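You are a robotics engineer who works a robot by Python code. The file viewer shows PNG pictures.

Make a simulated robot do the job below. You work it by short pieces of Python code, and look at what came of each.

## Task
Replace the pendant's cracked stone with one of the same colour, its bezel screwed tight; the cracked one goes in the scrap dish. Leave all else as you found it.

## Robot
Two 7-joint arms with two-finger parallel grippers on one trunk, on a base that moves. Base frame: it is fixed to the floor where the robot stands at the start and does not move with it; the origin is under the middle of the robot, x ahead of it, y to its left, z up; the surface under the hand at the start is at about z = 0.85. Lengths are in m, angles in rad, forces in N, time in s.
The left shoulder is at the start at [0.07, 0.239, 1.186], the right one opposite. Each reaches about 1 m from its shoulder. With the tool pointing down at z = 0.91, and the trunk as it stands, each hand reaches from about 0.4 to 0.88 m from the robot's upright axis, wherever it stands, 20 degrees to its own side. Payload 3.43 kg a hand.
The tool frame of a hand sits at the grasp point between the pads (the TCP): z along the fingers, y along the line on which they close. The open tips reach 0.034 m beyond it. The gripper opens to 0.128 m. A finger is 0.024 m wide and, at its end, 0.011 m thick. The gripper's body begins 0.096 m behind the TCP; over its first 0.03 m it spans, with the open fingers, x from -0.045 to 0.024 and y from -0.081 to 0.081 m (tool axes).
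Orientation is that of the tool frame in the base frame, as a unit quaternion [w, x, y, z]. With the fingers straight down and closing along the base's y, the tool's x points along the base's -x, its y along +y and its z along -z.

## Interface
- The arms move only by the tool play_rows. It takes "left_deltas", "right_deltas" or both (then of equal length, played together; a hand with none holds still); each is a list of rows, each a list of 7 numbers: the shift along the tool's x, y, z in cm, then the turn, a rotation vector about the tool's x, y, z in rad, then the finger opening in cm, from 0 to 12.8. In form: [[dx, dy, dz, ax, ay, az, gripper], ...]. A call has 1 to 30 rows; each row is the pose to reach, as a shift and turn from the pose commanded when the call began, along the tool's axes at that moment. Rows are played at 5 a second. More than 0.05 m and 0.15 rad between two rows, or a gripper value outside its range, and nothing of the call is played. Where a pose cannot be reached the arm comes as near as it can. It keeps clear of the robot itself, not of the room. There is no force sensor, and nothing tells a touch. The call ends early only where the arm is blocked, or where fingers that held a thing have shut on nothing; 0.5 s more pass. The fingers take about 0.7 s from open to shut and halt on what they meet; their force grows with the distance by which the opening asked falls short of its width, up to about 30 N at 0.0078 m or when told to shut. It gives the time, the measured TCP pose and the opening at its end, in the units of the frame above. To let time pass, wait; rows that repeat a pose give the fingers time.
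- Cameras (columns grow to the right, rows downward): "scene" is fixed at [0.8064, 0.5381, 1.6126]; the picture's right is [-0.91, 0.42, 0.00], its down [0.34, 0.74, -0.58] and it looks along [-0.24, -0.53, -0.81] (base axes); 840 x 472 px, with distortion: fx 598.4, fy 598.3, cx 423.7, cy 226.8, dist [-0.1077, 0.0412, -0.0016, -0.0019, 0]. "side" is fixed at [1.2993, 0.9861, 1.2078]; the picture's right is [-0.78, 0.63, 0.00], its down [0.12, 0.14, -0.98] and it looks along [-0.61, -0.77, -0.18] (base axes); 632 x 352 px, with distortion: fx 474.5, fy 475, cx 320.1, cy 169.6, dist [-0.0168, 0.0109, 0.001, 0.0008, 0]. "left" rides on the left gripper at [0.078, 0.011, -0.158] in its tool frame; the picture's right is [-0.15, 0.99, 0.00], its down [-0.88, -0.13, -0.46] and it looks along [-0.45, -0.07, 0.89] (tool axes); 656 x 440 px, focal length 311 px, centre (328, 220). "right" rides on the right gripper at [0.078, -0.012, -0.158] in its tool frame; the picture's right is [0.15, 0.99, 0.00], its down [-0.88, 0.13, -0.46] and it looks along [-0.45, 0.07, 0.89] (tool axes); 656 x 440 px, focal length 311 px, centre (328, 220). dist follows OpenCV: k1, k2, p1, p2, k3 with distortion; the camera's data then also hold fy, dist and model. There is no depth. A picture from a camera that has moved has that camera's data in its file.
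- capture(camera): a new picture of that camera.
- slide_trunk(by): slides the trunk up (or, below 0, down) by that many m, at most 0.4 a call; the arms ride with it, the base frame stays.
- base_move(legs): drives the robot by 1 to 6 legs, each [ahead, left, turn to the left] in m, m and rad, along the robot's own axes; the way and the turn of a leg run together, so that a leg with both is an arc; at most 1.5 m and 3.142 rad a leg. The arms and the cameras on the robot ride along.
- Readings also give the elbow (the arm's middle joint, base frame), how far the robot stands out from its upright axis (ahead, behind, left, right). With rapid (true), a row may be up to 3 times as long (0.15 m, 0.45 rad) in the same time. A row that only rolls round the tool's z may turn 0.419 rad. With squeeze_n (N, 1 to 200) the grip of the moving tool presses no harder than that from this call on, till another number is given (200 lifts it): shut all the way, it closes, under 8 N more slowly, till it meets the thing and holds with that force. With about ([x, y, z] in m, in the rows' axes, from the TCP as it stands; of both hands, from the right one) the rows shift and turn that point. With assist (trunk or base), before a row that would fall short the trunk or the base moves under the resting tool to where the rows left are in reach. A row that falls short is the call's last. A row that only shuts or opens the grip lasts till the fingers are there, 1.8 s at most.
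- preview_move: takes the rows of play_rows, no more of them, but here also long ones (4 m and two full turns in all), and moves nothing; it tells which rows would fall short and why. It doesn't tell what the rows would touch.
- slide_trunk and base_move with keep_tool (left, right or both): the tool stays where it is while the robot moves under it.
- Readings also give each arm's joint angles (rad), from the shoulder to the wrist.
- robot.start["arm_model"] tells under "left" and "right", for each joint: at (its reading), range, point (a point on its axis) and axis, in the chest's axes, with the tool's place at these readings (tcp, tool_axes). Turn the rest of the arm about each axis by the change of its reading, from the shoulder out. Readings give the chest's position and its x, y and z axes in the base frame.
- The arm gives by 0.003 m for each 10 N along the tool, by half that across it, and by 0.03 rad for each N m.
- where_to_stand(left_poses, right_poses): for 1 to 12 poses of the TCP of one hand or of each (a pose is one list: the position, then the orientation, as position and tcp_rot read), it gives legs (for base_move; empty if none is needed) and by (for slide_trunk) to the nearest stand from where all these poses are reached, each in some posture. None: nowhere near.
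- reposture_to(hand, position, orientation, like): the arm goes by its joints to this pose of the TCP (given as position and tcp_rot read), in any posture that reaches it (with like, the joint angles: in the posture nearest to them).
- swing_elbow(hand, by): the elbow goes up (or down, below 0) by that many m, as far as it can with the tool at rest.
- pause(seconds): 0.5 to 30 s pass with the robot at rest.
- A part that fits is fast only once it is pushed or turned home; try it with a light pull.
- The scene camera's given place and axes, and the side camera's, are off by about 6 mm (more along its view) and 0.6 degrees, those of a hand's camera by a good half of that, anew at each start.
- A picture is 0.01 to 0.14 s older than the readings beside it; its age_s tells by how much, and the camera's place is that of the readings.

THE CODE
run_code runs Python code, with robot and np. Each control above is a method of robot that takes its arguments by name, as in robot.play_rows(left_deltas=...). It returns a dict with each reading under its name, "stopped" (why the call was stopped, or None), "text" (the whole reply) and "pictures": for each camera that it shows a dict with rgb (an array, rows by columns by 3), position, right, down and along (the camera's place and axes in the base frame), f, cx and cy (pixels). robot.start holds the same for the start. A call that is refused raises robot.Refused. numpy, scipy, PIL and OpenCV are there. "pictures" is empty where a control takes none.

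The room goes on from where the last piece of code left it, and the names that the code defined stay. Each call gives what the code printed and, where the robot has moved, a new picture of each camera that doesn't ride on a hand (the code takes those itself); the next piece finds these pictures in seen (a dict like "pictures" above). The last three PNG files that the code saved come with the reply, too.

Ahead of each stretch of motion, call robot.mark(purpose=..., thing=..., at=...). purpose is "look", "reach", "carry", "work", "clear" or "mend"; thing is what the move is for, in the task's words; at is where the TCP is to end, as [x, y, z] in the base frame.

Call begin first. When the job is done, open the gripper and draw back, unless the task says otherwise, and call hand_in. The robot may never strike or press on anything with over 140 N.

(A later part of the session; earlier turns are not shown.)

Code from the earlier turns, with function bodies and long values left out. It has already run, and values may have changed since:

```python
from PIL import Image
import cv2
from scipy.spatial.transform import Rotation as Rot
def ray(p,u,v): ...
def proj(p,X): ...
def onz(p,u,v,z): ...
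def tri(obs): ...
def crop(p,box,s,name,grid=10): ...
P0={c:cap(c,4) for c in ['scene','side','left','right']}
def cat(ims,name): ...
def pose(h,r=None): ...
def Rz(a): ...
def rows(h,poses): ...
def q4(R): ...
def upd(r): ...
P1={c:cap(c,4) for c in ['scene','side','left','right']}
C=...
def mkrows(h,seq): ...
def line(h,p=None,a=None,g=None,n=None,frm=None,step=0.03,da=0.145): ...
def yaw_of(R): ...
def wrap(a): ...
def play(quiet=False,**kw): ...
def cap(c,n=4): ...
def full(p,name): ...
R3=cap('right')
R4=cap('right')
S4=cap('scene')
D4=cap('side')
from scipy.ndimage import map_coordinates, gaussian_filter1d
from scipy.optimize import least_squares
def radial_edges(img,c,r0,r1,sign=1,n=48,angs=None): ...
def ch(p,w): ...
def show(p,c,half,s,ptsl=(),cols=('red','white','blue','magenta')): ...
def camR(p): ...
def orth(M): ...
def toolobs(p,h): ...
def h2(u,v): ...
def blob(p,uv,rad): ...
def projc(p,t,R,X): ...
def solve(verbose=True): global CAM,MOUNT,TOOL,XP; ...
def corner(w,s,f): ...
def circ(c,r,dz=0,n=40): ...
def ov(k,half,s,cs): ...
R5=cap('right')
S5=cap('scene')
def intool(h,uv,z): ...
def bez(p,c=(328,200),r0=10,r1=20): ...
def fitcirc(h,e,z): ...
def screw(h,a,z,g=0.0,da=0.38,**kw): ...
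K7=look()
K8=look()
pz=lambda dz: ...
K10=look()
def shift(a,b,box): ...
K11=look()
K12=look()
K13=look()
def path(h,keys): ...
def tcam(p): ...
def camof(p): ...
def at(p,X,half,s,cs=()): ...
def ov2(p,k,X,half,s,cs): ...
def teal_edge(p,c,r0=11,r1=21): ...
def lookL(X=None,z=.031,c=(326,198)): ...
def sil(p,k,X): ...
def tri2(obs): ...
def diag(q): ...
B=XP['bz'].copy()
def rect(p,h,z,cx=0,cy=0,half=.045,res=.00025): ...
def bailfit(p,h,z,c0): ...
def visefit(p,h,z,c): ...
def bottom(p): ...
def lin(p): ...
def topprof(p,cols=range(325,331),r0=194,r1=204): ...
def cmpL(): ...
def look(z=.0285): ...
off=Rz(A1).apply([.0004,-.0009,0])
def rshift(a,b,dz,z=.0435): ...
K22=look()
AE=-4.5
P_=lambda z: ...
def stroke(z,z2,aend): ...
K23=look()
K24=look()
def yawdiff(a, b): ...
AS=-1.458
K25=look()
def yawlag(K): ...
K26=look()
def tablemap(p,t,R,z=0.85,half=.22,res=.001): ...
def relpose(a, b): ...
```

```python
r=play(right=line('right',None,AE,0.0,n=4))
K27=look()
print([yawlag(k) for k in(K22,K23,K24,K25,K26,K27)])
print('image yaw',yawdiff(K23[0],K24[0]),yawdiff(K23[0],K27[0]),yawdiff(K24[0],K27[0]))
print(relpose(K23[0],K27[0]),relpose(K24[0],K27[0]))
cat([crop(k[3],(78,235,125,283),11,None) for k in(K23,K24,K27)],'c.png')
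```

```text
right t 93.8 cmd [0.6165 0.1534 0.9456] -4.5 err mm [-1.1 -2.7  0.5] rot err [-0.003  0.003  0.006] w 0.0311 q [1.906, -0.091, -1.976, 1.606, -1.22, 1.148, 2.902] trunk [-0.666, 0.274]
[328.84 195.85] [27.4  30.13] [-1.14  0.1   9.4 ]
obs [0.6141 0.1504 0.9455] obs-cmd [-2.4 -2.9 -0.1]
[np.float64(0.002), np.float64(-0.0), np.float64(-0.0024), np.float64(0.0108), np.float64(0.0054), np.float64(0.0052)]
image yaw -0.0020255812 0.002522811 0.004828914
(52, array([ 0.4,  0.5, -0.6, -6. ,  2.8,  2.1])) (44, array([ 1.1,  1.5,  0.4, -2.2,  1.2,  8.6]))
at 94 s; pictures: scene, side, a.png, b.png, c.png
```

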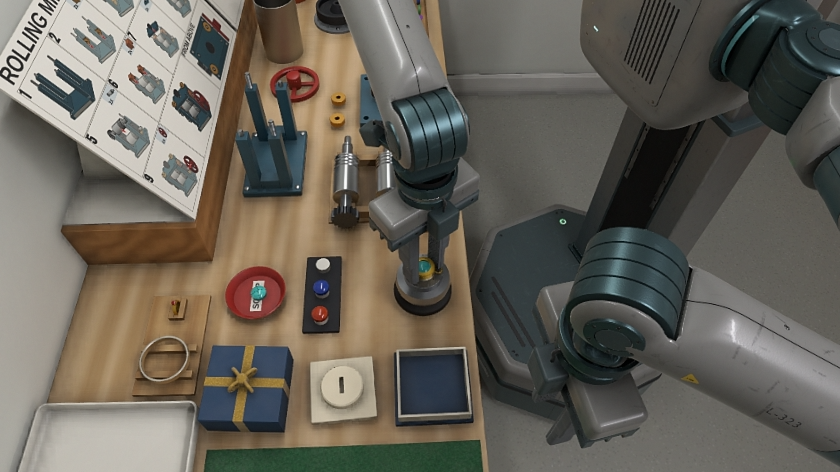

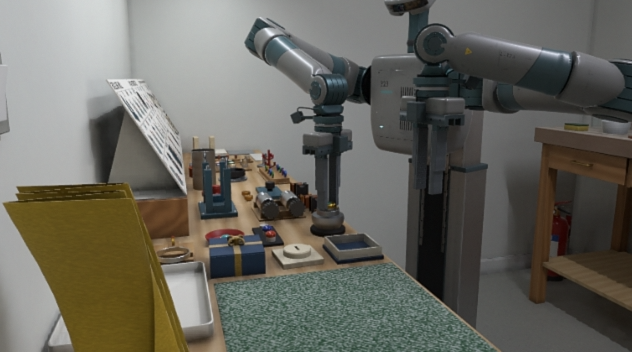

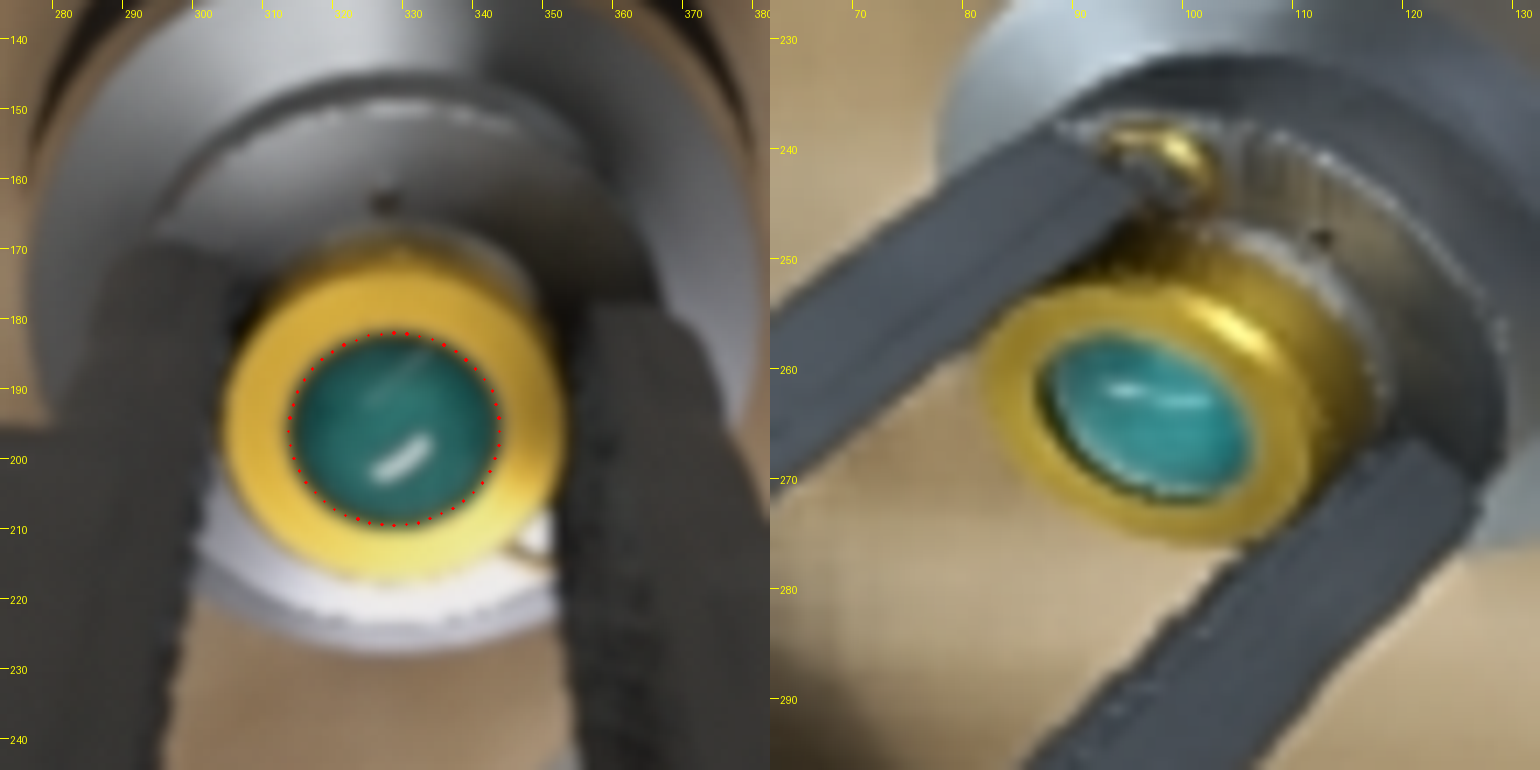

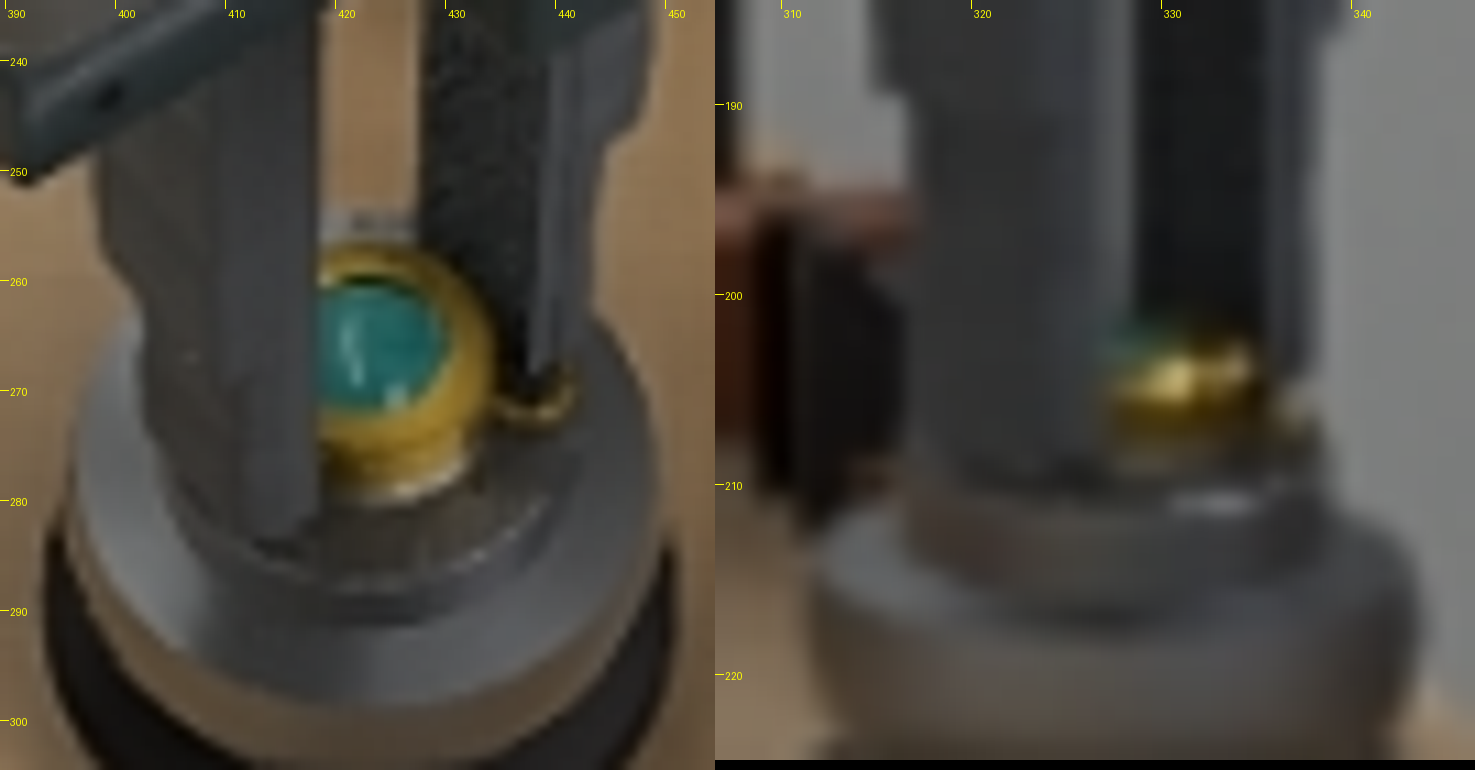

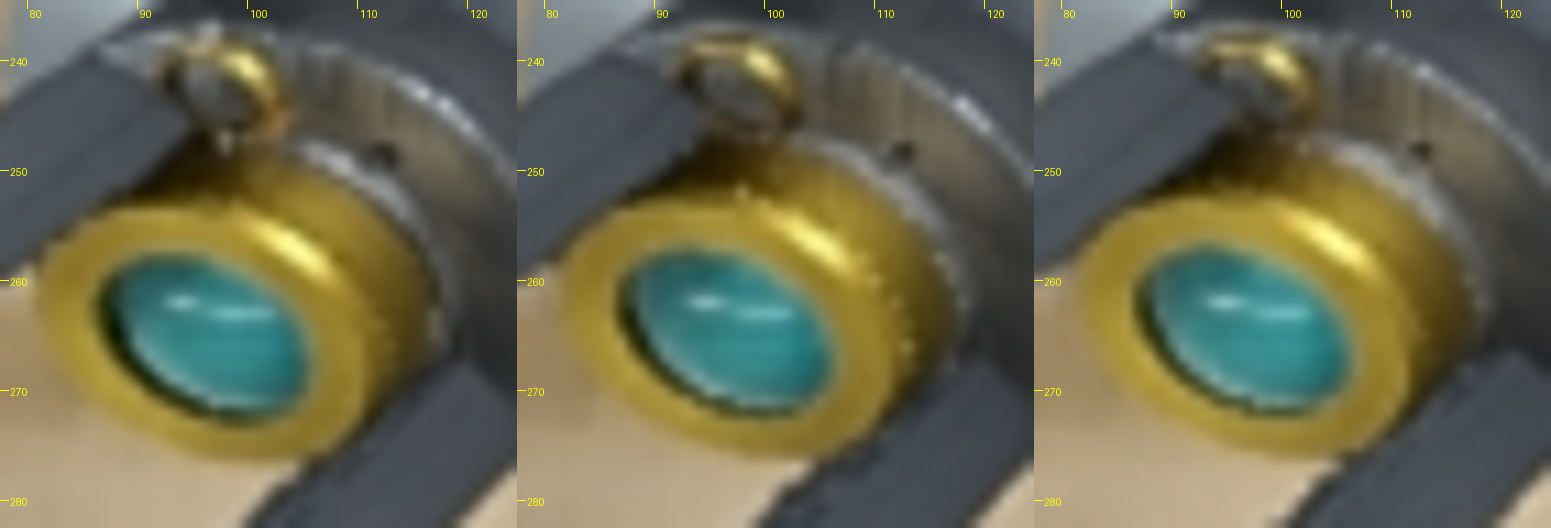

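```python
def shiftc(a,b,box,w):
    f=lambda p:cv2.GaussianBlur(w(p).astype(np.float32),(0,0),.7)
    W=np.array([[1,0,box[0]],[0,1,box[1]]],np.float32)
    cc,W=cv2.findTransformECC(f(a)[box[1]:box[3],box[0]:box[2]].copy(),f(b),W,cv2.MOTION_TRANSLATION,(3,200,1e-8),None,1);return (W[:,2]-box[:2]).round(3)
def lk(a,b,box,w):
    from scipy.ndimage import gaussian_filter
    A=gaussian_filter(w(a),.7);Bq=gaussian_filter(w(b),.7)[box[1]-8:box[3]+8,box[0]-8:box[2]+8];vv,uu=np.mgrid[box[1]:box[3],box[0]:box[2]];T=A[vv,uu]
    s=least_squares(lambda x:(map_coordinates(Bq,[vv-box[1]+8+x[1],uu-box[0]+8+x[0]],order=3)*(1+x[2])+x[3]-T).ravel()/T.std()*10,np.zeros(4),loss='soft_l1',diff_step=None);return s.x[:2]
gray=lambda p:p['rgb'].astype(float).mean(2);red=lambda p:p['rgb'][:,:,0].astype(float)
dn=projc(K24[3],*tcam(K24[3]),B-[0,0,.001])[0]-projc(K24[3],*tcam(K24[3]),B)[0];print('px per mm down',dn)
for n,a,b in[('22-23',K22,K23),('23-24',K23,K24),('24-27',K24,K27),('23-27',K23,K27)]:
    v=lk(a[3],b[3],(105,205,165,232),gray);s_=lk(a[3],b[3],(84,258,108,276),red);o=lk(a[3],b[3],(80,264,104,280),lambda p:p['rgb'][:,:,2].astype(float))
    print(n,v.round(2),(s_-v).round(2),'down mm',round((s_-v)@dn/(dn@dn),2),round((o-v)@dn/(dn@dn),2))
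ds=projc(S5,*CAM['S'],B-[0,0,.001])[0]-projc(S5,*CAM['S'],B)[0];print(ds)
for n,k in[('S5',S5),('K7 (+.5 turn)',K7[1]),('K11 (1.86)',K11[1]),('K12 (2.36)',K12[1]),('K22',K22[1]),('K23',K23[1]),('K24',K24[1]),('K27',K27[1])]:
    g=lin(k)[:,:,0];col=g[269:275,419:424].mean(1);fr=(col[-2]-col)/(col[-2]-col[0])
    print(n,round(268.5+fr[:5].sum(),3))
cat([crop(k,(408,252,444,284),14,None) for k in(S5,K7[1],K27[1])],'a.png')
```

```text
px per mm down [ 0.6325574  -0.55458357]
22-23 [0.61 0.44] [ 0.6  -0.42] down mm 0.87 0.38
23-24 [ 0.12 -0.07] [ 0.33 -0.36] down mm 0.58 0.22
24-27 [ 0.03 -0.04] [ 0.11 -0.08] down mm 0.16 -0.01
23-27 [ 0.17 -0.11] [ 0.44 -0.43] down mm 0.73 0.2
[-0.01067442  0.3870963 ]
S5 272.022
K7 (+.5 turn) 272.075
K11 (1.86) 271.621
K12 (2.36) 271.5
K22 271.67
K23 271.959
K24 272.079
K27 272.167
at 94 s; pictures: a.png
```

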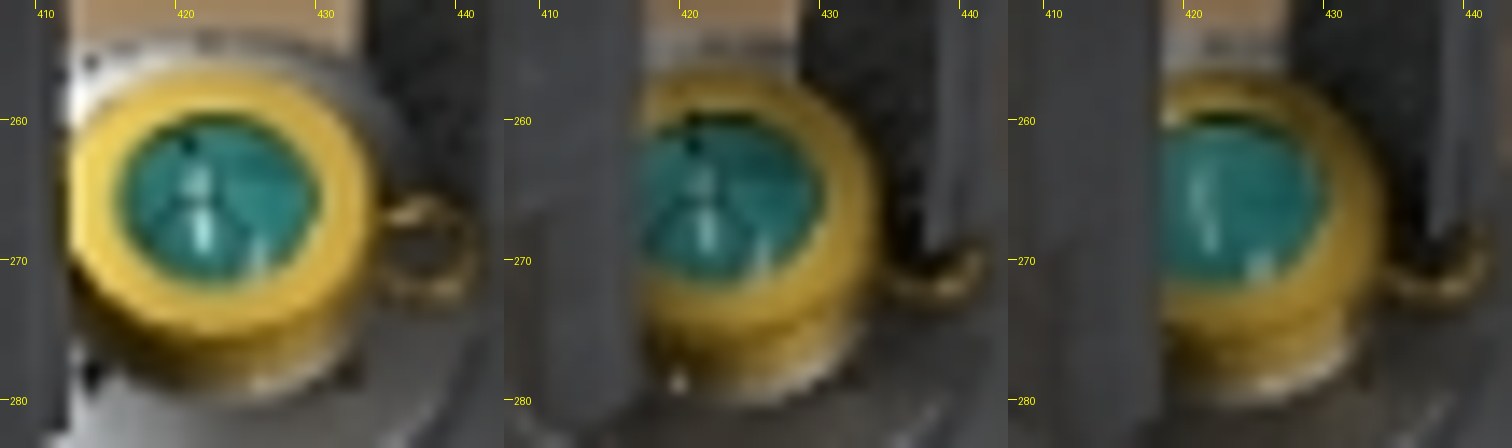

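```python
from scipy.ndimage import gaussian_filter
Lq=cap('left',12)
def unwrap(p,ref=K27[3]):
    K=tcam(ref);sh=lk(ref,p,(105,205,165,232),gray)
    an=np.radians(np.arange(-20,200,.25));zz=np.arange(.002,-.011,-.0001)
    A_,Z=np.meshgrid(an,zz);X=np.stack([B[0]+.0155*np.cos(A_).ravel(),B[1]+.0155*np.sin(A_).ravel(),B[2]+Z.ravel()],1)
    uv=projc(ref,*K,X)+sh+(np.array([96.6,264.9])-projc(ref,*K,B)[0])
    g=np.log(gray(p)+10);g=g-gaussian_filter(g,1.0)
    return map_coordinates(g,[uv[:,1],uv[:,0]],order=5).reshape(A_.shape)
U=[unwrap(p) for p in(K22[3],K23[3],K24[3],K26[3],K27[3],Lq)]
Image.fromarray(np.clip(128+np.vstack(U)*1200,0,255).astype(np.uint8)).resize((1320,1000)).save('a.png')
```

```text
at 94 s; pictures: a.png
```

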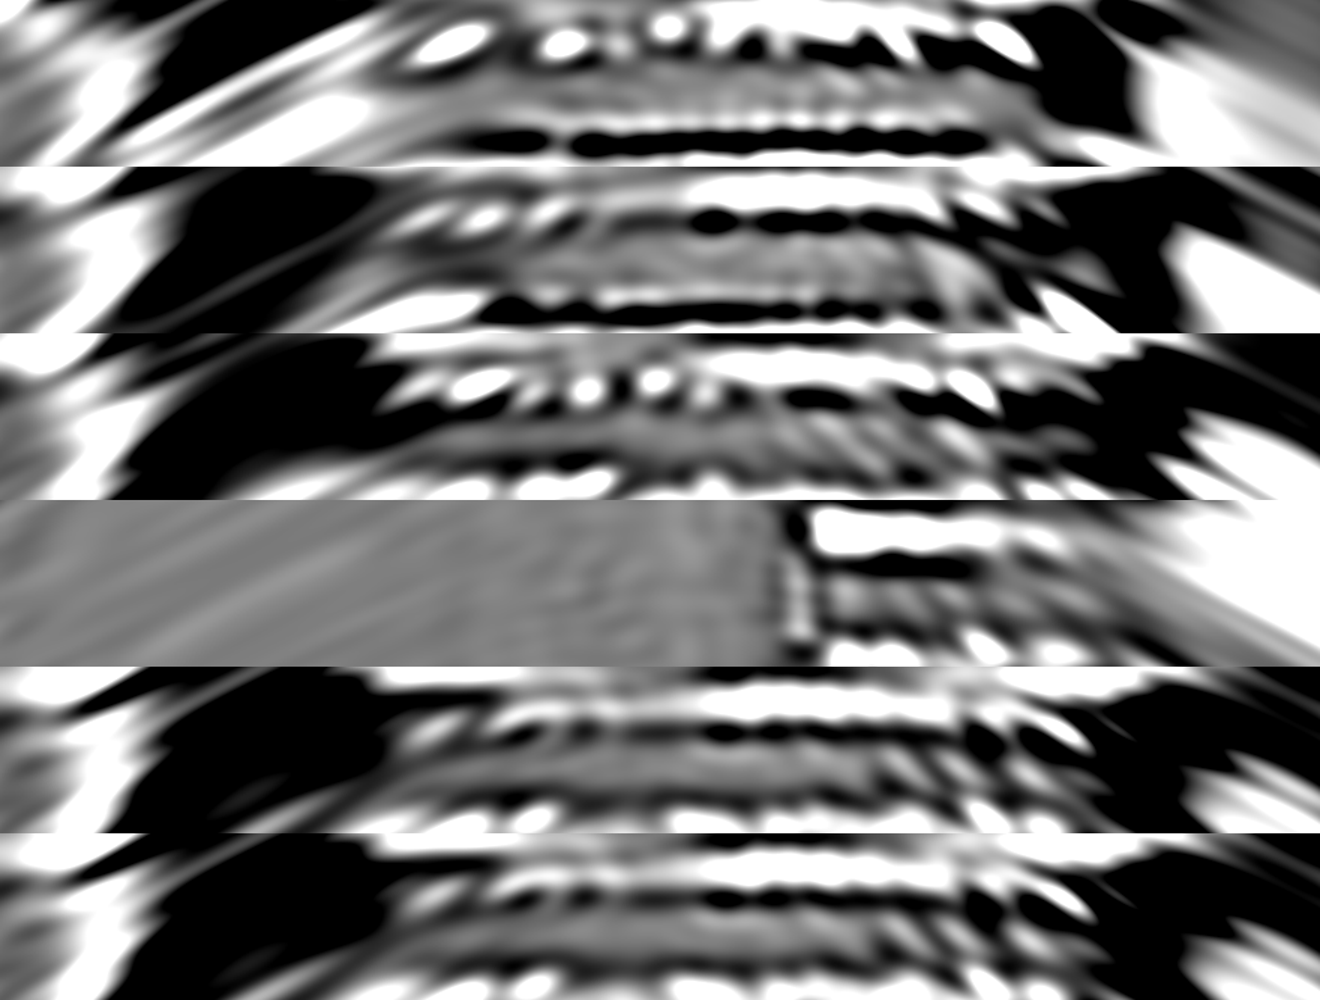

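```python
robot.mark(purpose='clear',thing='bezel',at=[0.56,-0.05,1.07])
p=C['right']['p'].copy()
r=play(right=[(p,AE,.046),(p+[0,0,.011],AE+.05,.046),(np.array([0.612,0.154,0.9715]),-4.35,.046)])
Rf=cap('right',8);Sf=cap('scene',8);Df=cap('side',8);Lf=cap('left',8)
def edges(k):
    g=lin(k)[:,:,0];col=g[269:275,422:426].mean(1);fr=(col[-2]-col)/(col[-2]-col[0])
    c2=g[258:264,423:427].mean(1);f2=(c2-c2[-2])/(c2[0]-c2[-2])
    return round(268.5+fr[:5].sum(),3),round(257.5+f2[:5].sum(),3)
print('before',edges(S4),'now',edges(Sf))
print('scene bezel',lk(S4,Sf,(422,254,434,277),red),'loop',lk(S4,Sf,(434,263,444,275),red),'vise',lk(S4,Sf,(392,290,454,318),gray))
print('side bezel',lk(D4,Df,(319,200,336,209),red))
cat([crop(k,(405,250,447,286),18,None) for k in(S4,Sf)],'a.png')
cat([crop(k,(315,196,342,215),28,None) for k in(D4,Df)],'b.png')
cat([show(R4,(324,176),36,7),show(Rf,(324,176),36,7),at(Lf,B-[0,0,.005],25,10)],'c.png')
```

```text
right t 95.1 cmd [0.612  0.154  0.9715] -4.35 err mm [-1.2 -2.8 -0.3] rot err [0.002 0.003 0.   ] w 0.0461 q [1.93, -0.073, -1.93, 1.621, -1.206, 1.187, 2.768] trunk [-0.666, 0.274]
before (np.float64(272.318), np.float64(259.694)) now (np.float64(271.969), np.float64(259.744))
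scene bezel [-0.03367701  0.12671174] loop [-0.01459698  0.09402864] vise [-0.01795591 -0.0521613 ]
side bezel [0.00829053 0.13031799]
at 95 s; pictures: scene, side, a.png, b.png, c.png
```

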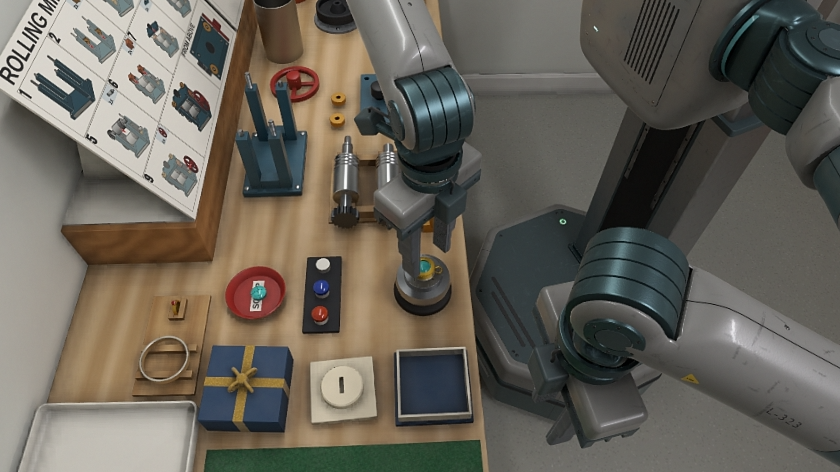

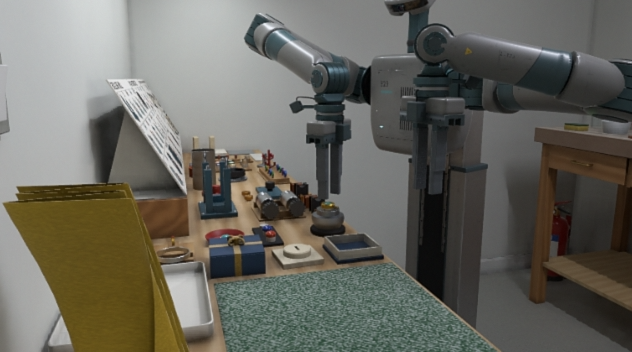

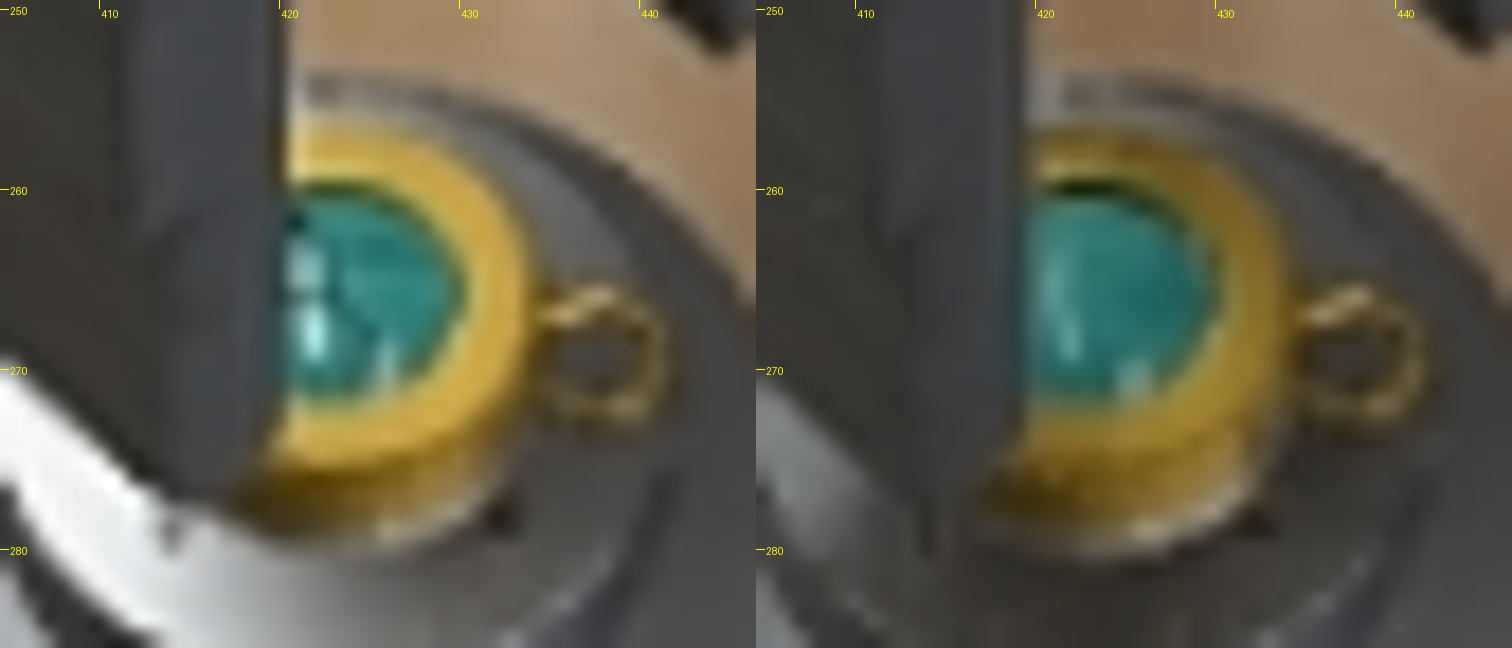

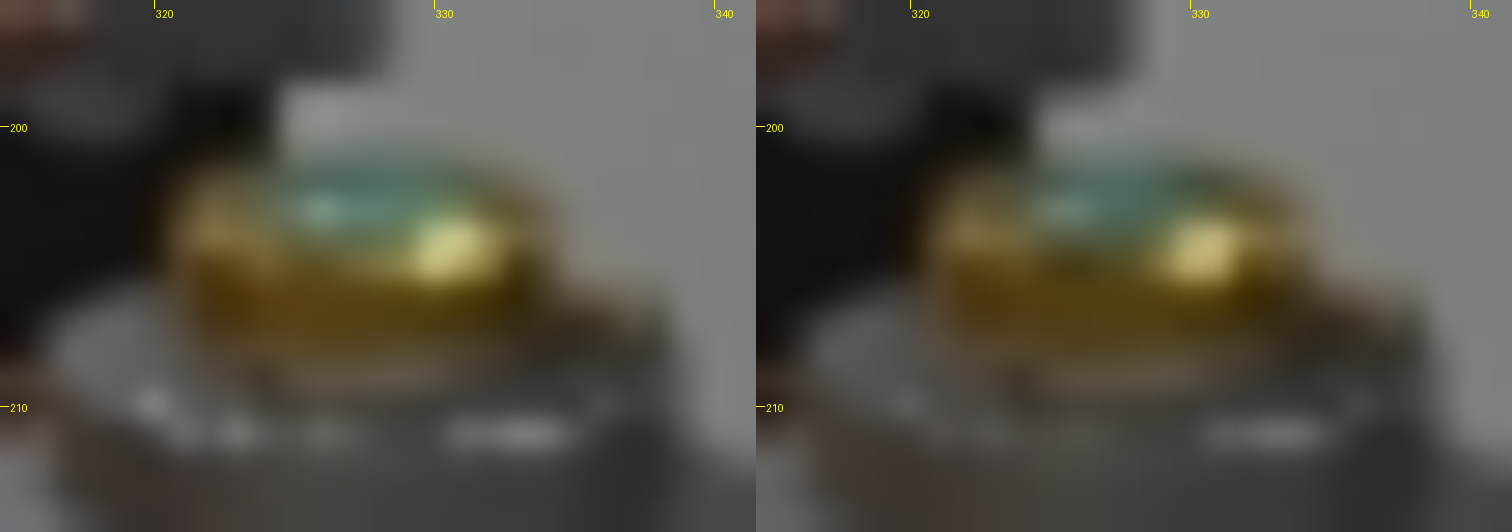

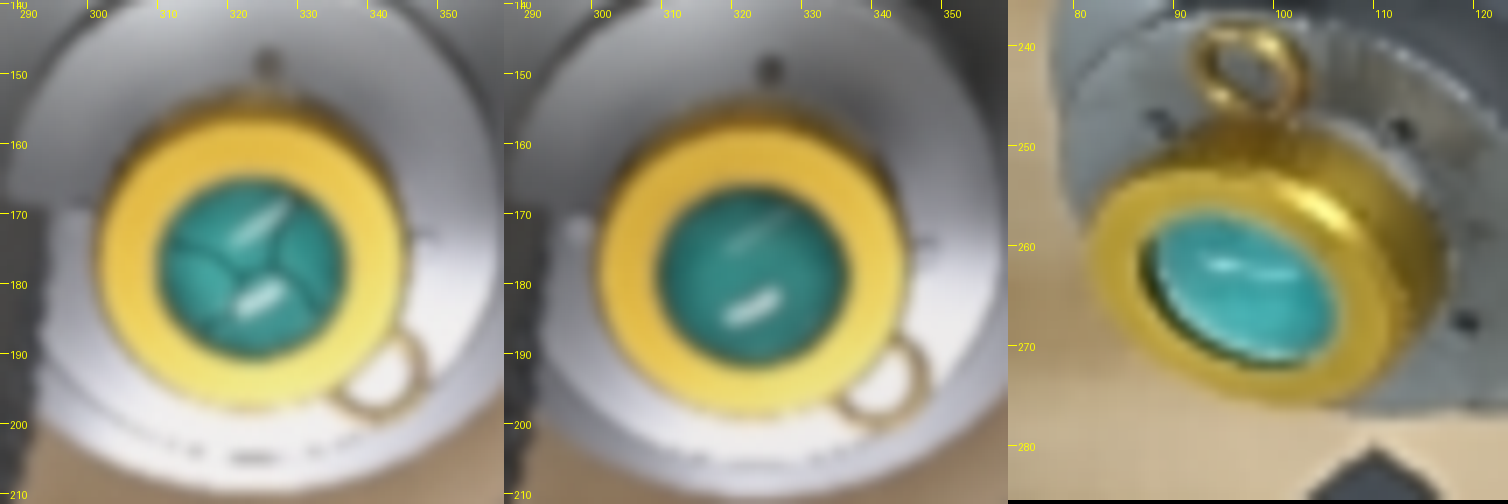

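```python
rs=path('right',[(1,[.609,.146,.995],-4.35,.06),(3,[.592,.08,1.045],-4.35,.09),(7,[.55,-.06,1.075],-4.35,.128)])
ls=line('left',None,None,.128,n=7)
r=play(left=ls,right=rs)
Sf=cap('scene',8);Df=cap('side',8);Lf=cap('left',8)
print('before',edges(P0['scene']),edges(P1['scene']),'now',edges(Sf))
for ref in(P0,P1):
    print('scene bezel',lk(ref['scene'],Sf,(410,254,435,277),red),'loop',lk(ref['scene'],Sf,(434,263,444,275),red),'side bezel',lk(ref['side'],Df,(319,200,336,209),red))
cat([crop(k,(405,250,447,286),18,None) for k in(P1['scene'],Sf)],'a.png')
cat([crop(k,(120,50,490,440),2,None,grid=100) for k in(P0['scene'],Sf)],'b.png')
full(Lf,'l.png')
```

```text
left t 97.0 cmd [0.59 0.42 1.03] -0.2 err mm [ 0.2 -0.6  1.2] rot err [-0.006  0.003  0.002] w 0.1278 q [1.534, 1.225, -1.283, 2.058, 1.682, -1.796, 0.648] trunk [-0.666, 0.274]
right t 97.0 cmd [ 0.55  -0.06   1.075] -4.35 err mm [-1.5 -2.6  1.4] rot err [ 0.002 -0.001 -0.003] w 0.1279 q [2.155, 0.456, -1.874, 2.152, -1.14, 1.274, 2.761] trunk [-0.666, 0.274]
before (np.float64(272.324), np.float64(259.559)) (np.float64(272.303), np.float64(259.601)) now (np.float64(272.139), np.float64(259.444))
scene bezel [0.01712501 0.23003229] loop [0.0580344  0.15932573] side bezel [-0.00870979  0.1455876 ]
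scene bezel [0.01853583 0.08225468] loop [0.09848282 0.23857567] side bezel [0.01697545 0.00958138]
at 97 s; pictures: scene, side, a.png, b.png, l.png
```

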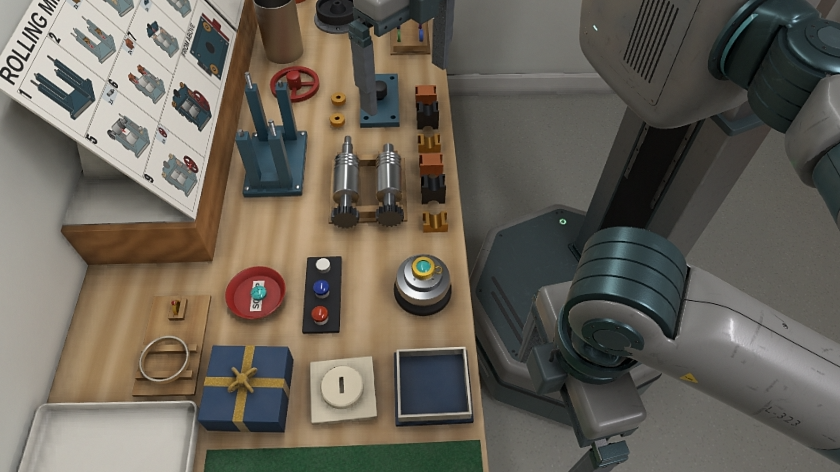

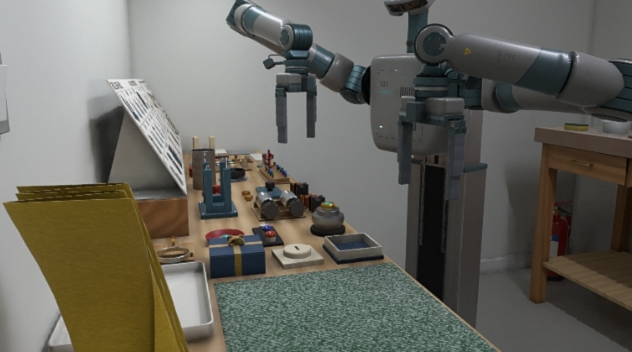

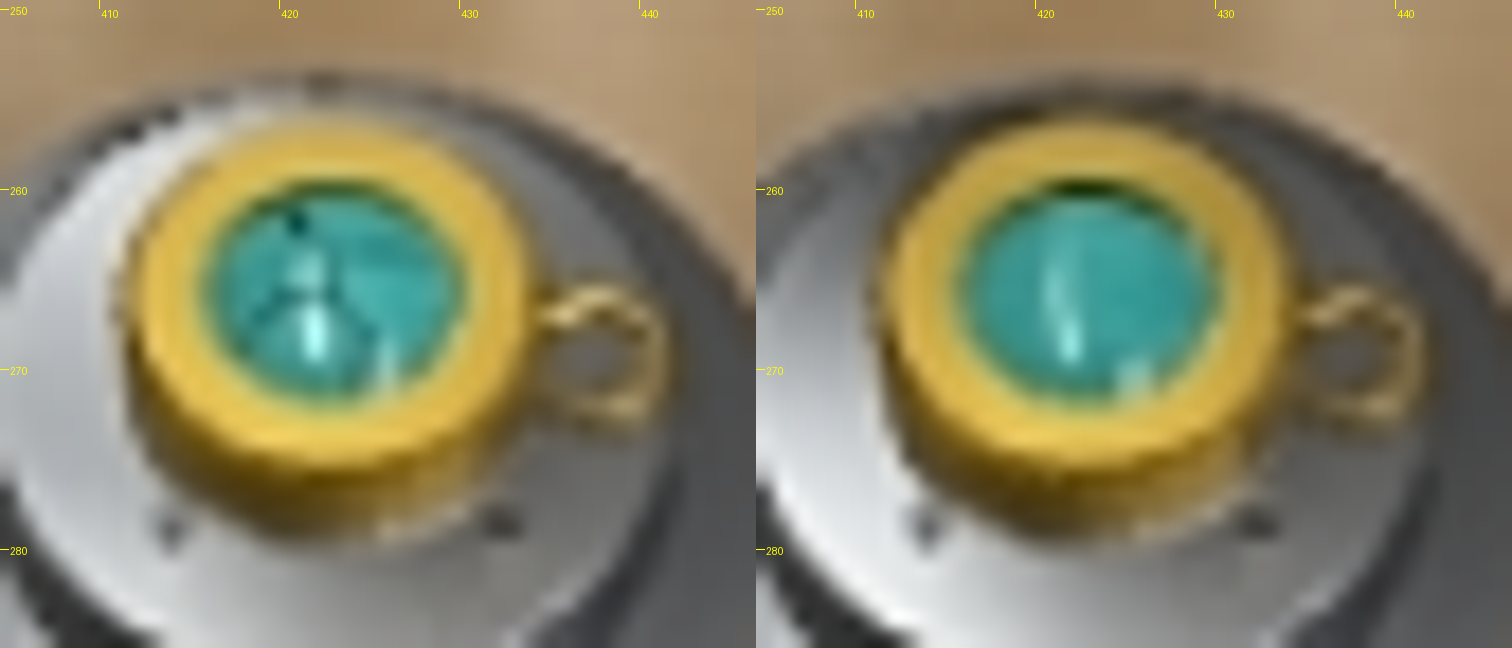

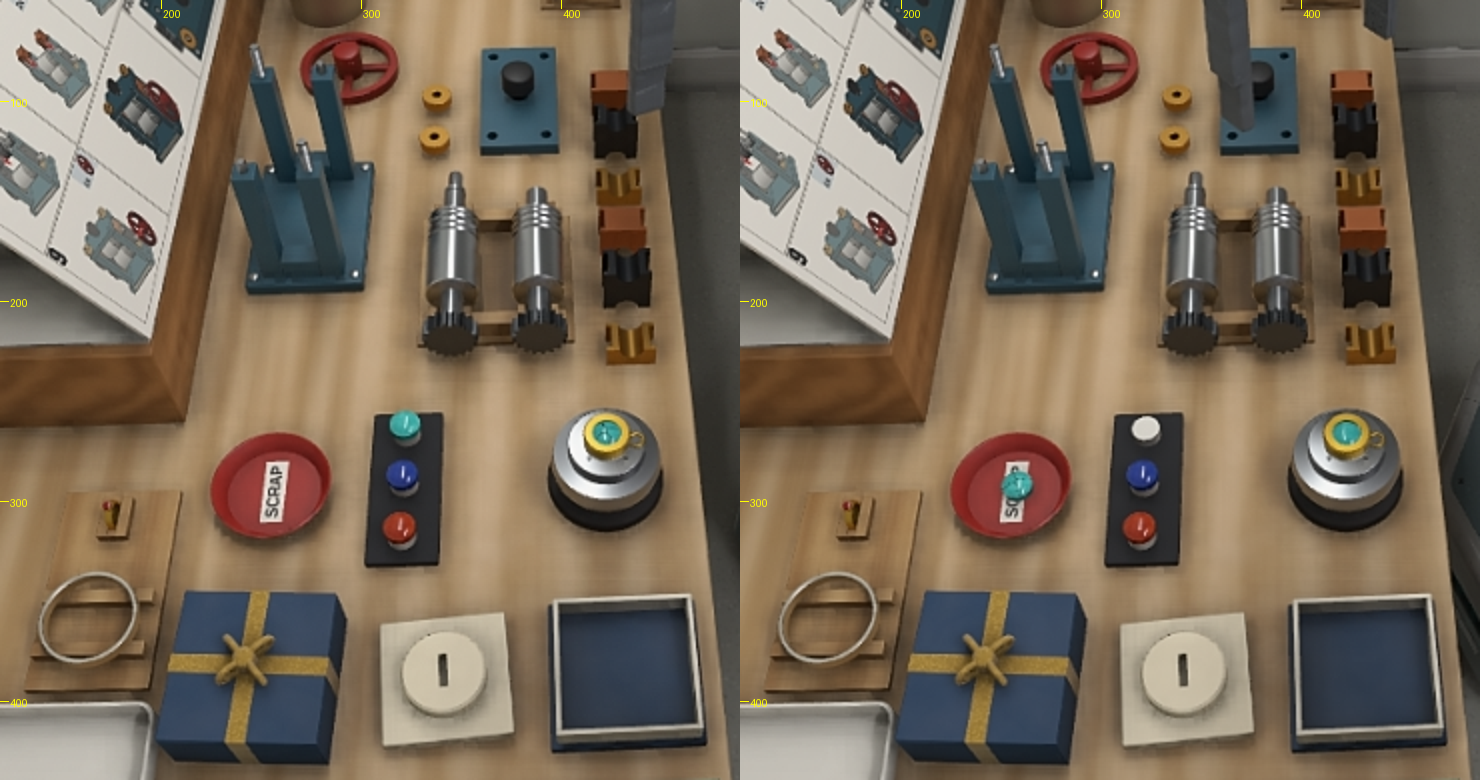

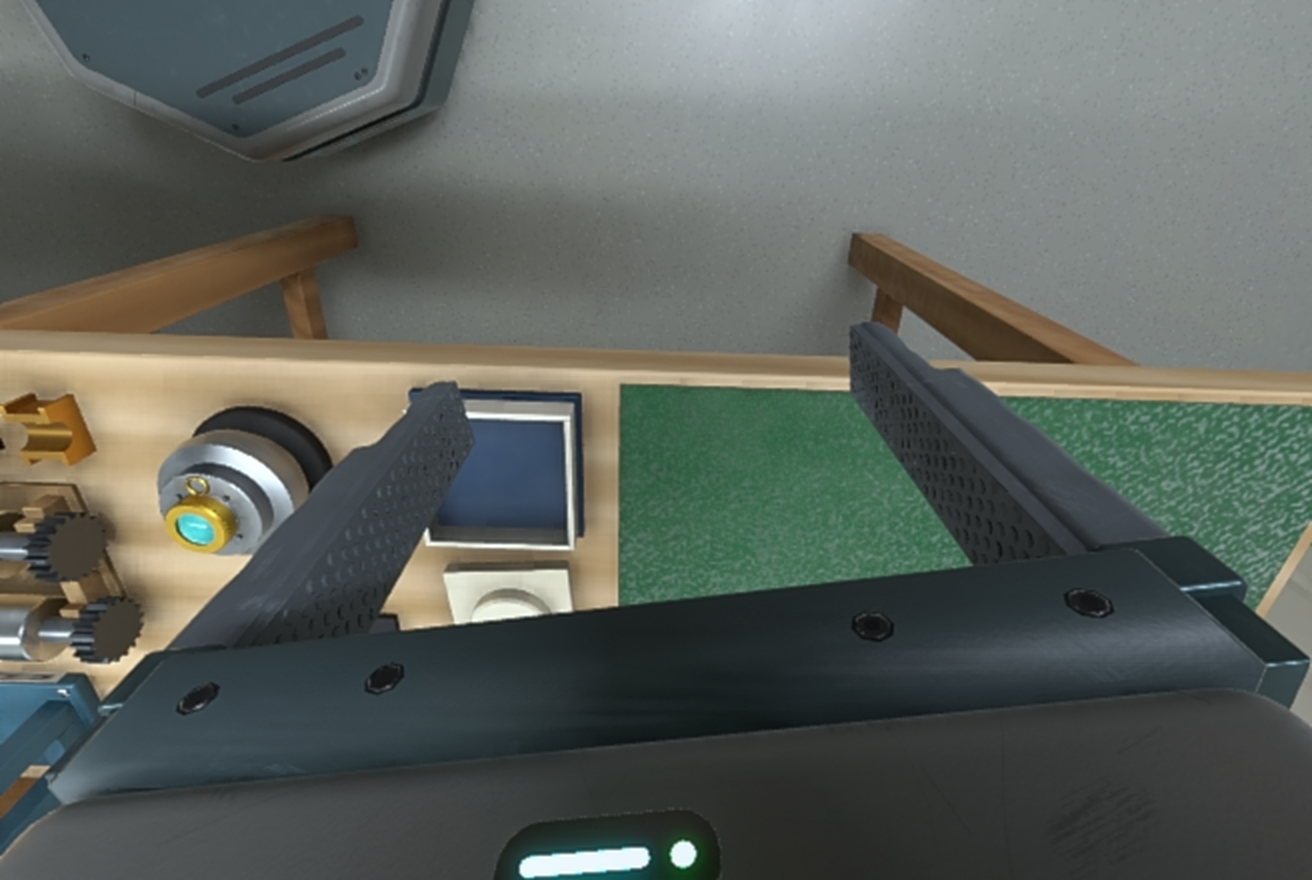

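```python
Y=lambda p:p['rgb'].astype(float)@[.299,.587,.114]
def ringdz(a,b,w,c,vbox,r0=.0078,r1=.0115,an=(0,360)):
    K=tcam(a);v=lk(a,b,vbox,gray);o=np.array(c)-projc(a,*K,B)[0] if c else 0
    dn=projc(a,*K,B-[0,0,.001])[0]-projc(a,*K,B)[0]
    A_,R_=np.meshgrid(np.radians(np.arange(*an,4)),np.arange(r0,r1,.0002))
    uv=projc(a,*K,np.stack([B[0]+(R_*np.cos(A_)).ravel(),B[1]+(R_*np.sin(A_)).ravel(),np.full(A_.size,B[2])],1))+o
    ok=(uv[:,0].reshape(A_.shape)>1.5).all(0)
    def nm(im,uv):
        g=map_coordinates(im,[uv[:,1],uv[:,0]],order=3).reshape(A_.shape)[:,ok];g=g-g.mean(0);return g/(g.std(0)+3)
    ia,ib=w(a),w(b);T=nm(ia,uv);ds=np.arange(-1.5,1.5,.02)
    return round(ds[np.argmin([((nm(ib,uv+v+d*dn)-T)**2).sum() for d in ds])],2)
rb=lambda p:ch(p,[1,0,-1])
for n,a,b in[('stroke 2 (5.85 rad)',K22,K23),('stroke 3 (5.85 rad)',K23,K24),('stroke 4 (3.04 rad)',K24,K27)]:
    print(n,[ringdz(a[3],b[3],w,(96.3,265),(105,205,165,232)) for w in(Y,red,rb)])
print('last 1.14 rad',[ringdz(K26[3],K27[3],w,(96.5,264.8),(105,205,165,232),an=(150,250)) for w in(Y,red,rb)])
for n,a,b in[('unscrew 2',K8,K10),('unscrew 3',K10,K13)]:
    print(n,[ringdz(a[3],b[3],w,(2.5,124.8),(30,65,105,100)) for w in(Y,red,rb)])
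# height of the bezel's opening over the pendant's loop, at the start and now
for n,p,c,cb in[('start',P0['left'],(71,220),(76,199.3)),('now',Lf,(96.5,264.8),(97.5,242.7))]:
    K=CAM['L0'] if n=='start' else tcam(p)
    def back(uv,z):
        d=K[1].apply([(uv[0]-327.5)/311.2,(uv[1]-219.5)/311.2,1]);return K[0]+d*(z-K[0][2])/d[2]
    def cfit(e,z):
        X=np.array([back(uv,z) for uv in e])[:,:2];return least_squares(lambda x:(np.linalg.norm(X-x[:2],axis=1)-x[2])*1e4,[*X.mean(0),.008],loss='soft_l1').x
    ci=cfit(radial_edges(rb(p),c,5,13),B[2]);g=ch(p,[.5,.5,-1]);pts=[]
    for a in np.radians(np.arange(140,400,8)):
        rr=np.arange(2,8.5,.1);pr=map_coordinates(g,[cb[1]+rr*np.sin(a),cb[0]+rr*np.cos(a)],order=3);w=np.clip(pr-pr.max()*.5,0,None);r_=(w*rr).sum()/w.sum();pts.append((cb[0]+r_*np.cos(a),cb[1]+r_*np.sin(a)))
    cbf=cfit(pts,.909);print(n,((ci[:2]-cbf[:2])*1000).round(2),(ci[2]*1000).round(2))
cat([show(P0['left'],(76,215),26,14),show(Lf,(100,259),26,14)],'a.png')
```

```text
stroke 2 (5.85 rad) [np.float64(0.6), np.float64(0.52), np.float64(0.84)]
stroke 3 (5.85 rad) [np.float64(0.34), np.float64(0.38), np.float64(0.56)]
stroke 4 (3.04 rad) [np.float64(0.06), np.float64(0.08), np.float64(0.14)]
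last 1.14 rad [np.float64(1.48), np.float64(0.82), np.float64(-0.3)]
unscrew 2 [np.float64(-0.34), np.float64(-0.36), np.float64(-0.7)]
unscrew 3 [np.float64(-0.64), np.float64(-0.74), np.float64(-0.84)]
start [18.91 -7.57] 9.59
now [18.97 -7.6 ] 9.62
at 97 s; pictures: a.png
```

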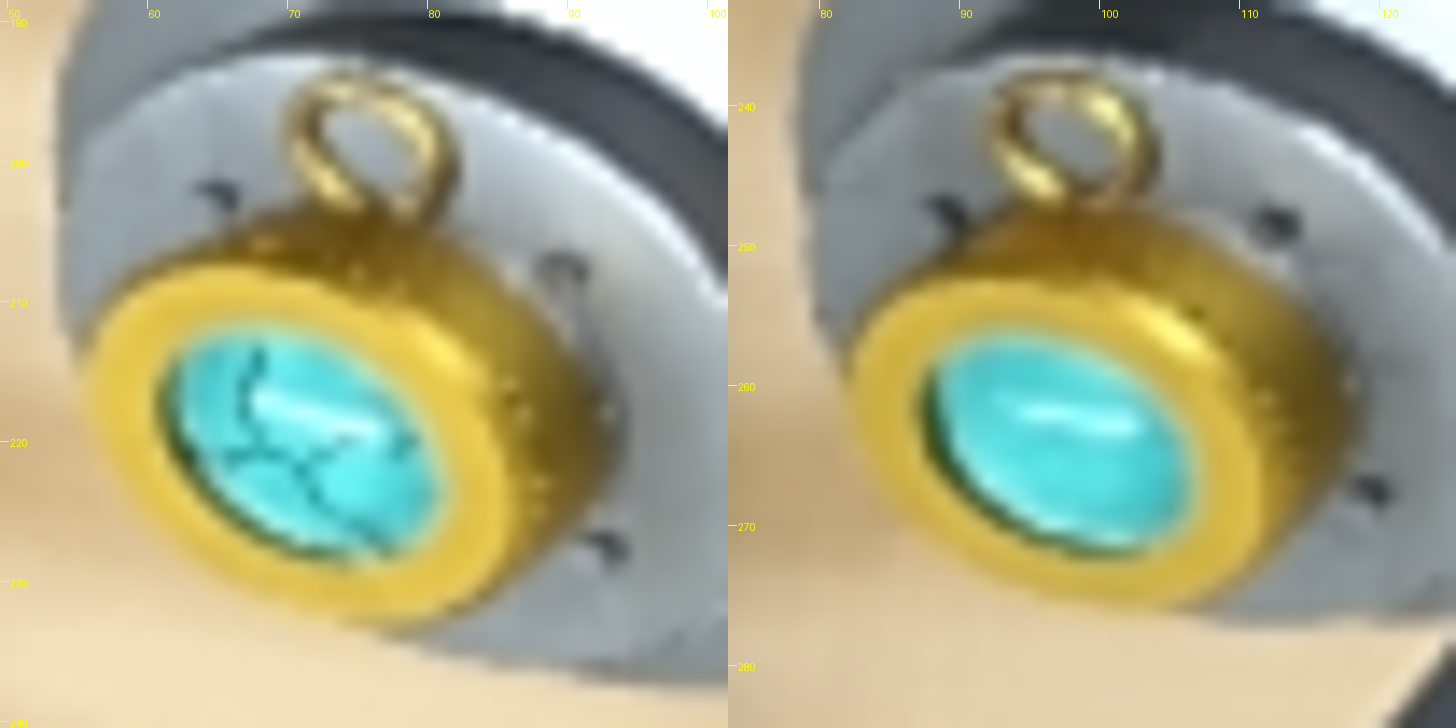

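Request:
hand_in()

```text
Handed in.
```

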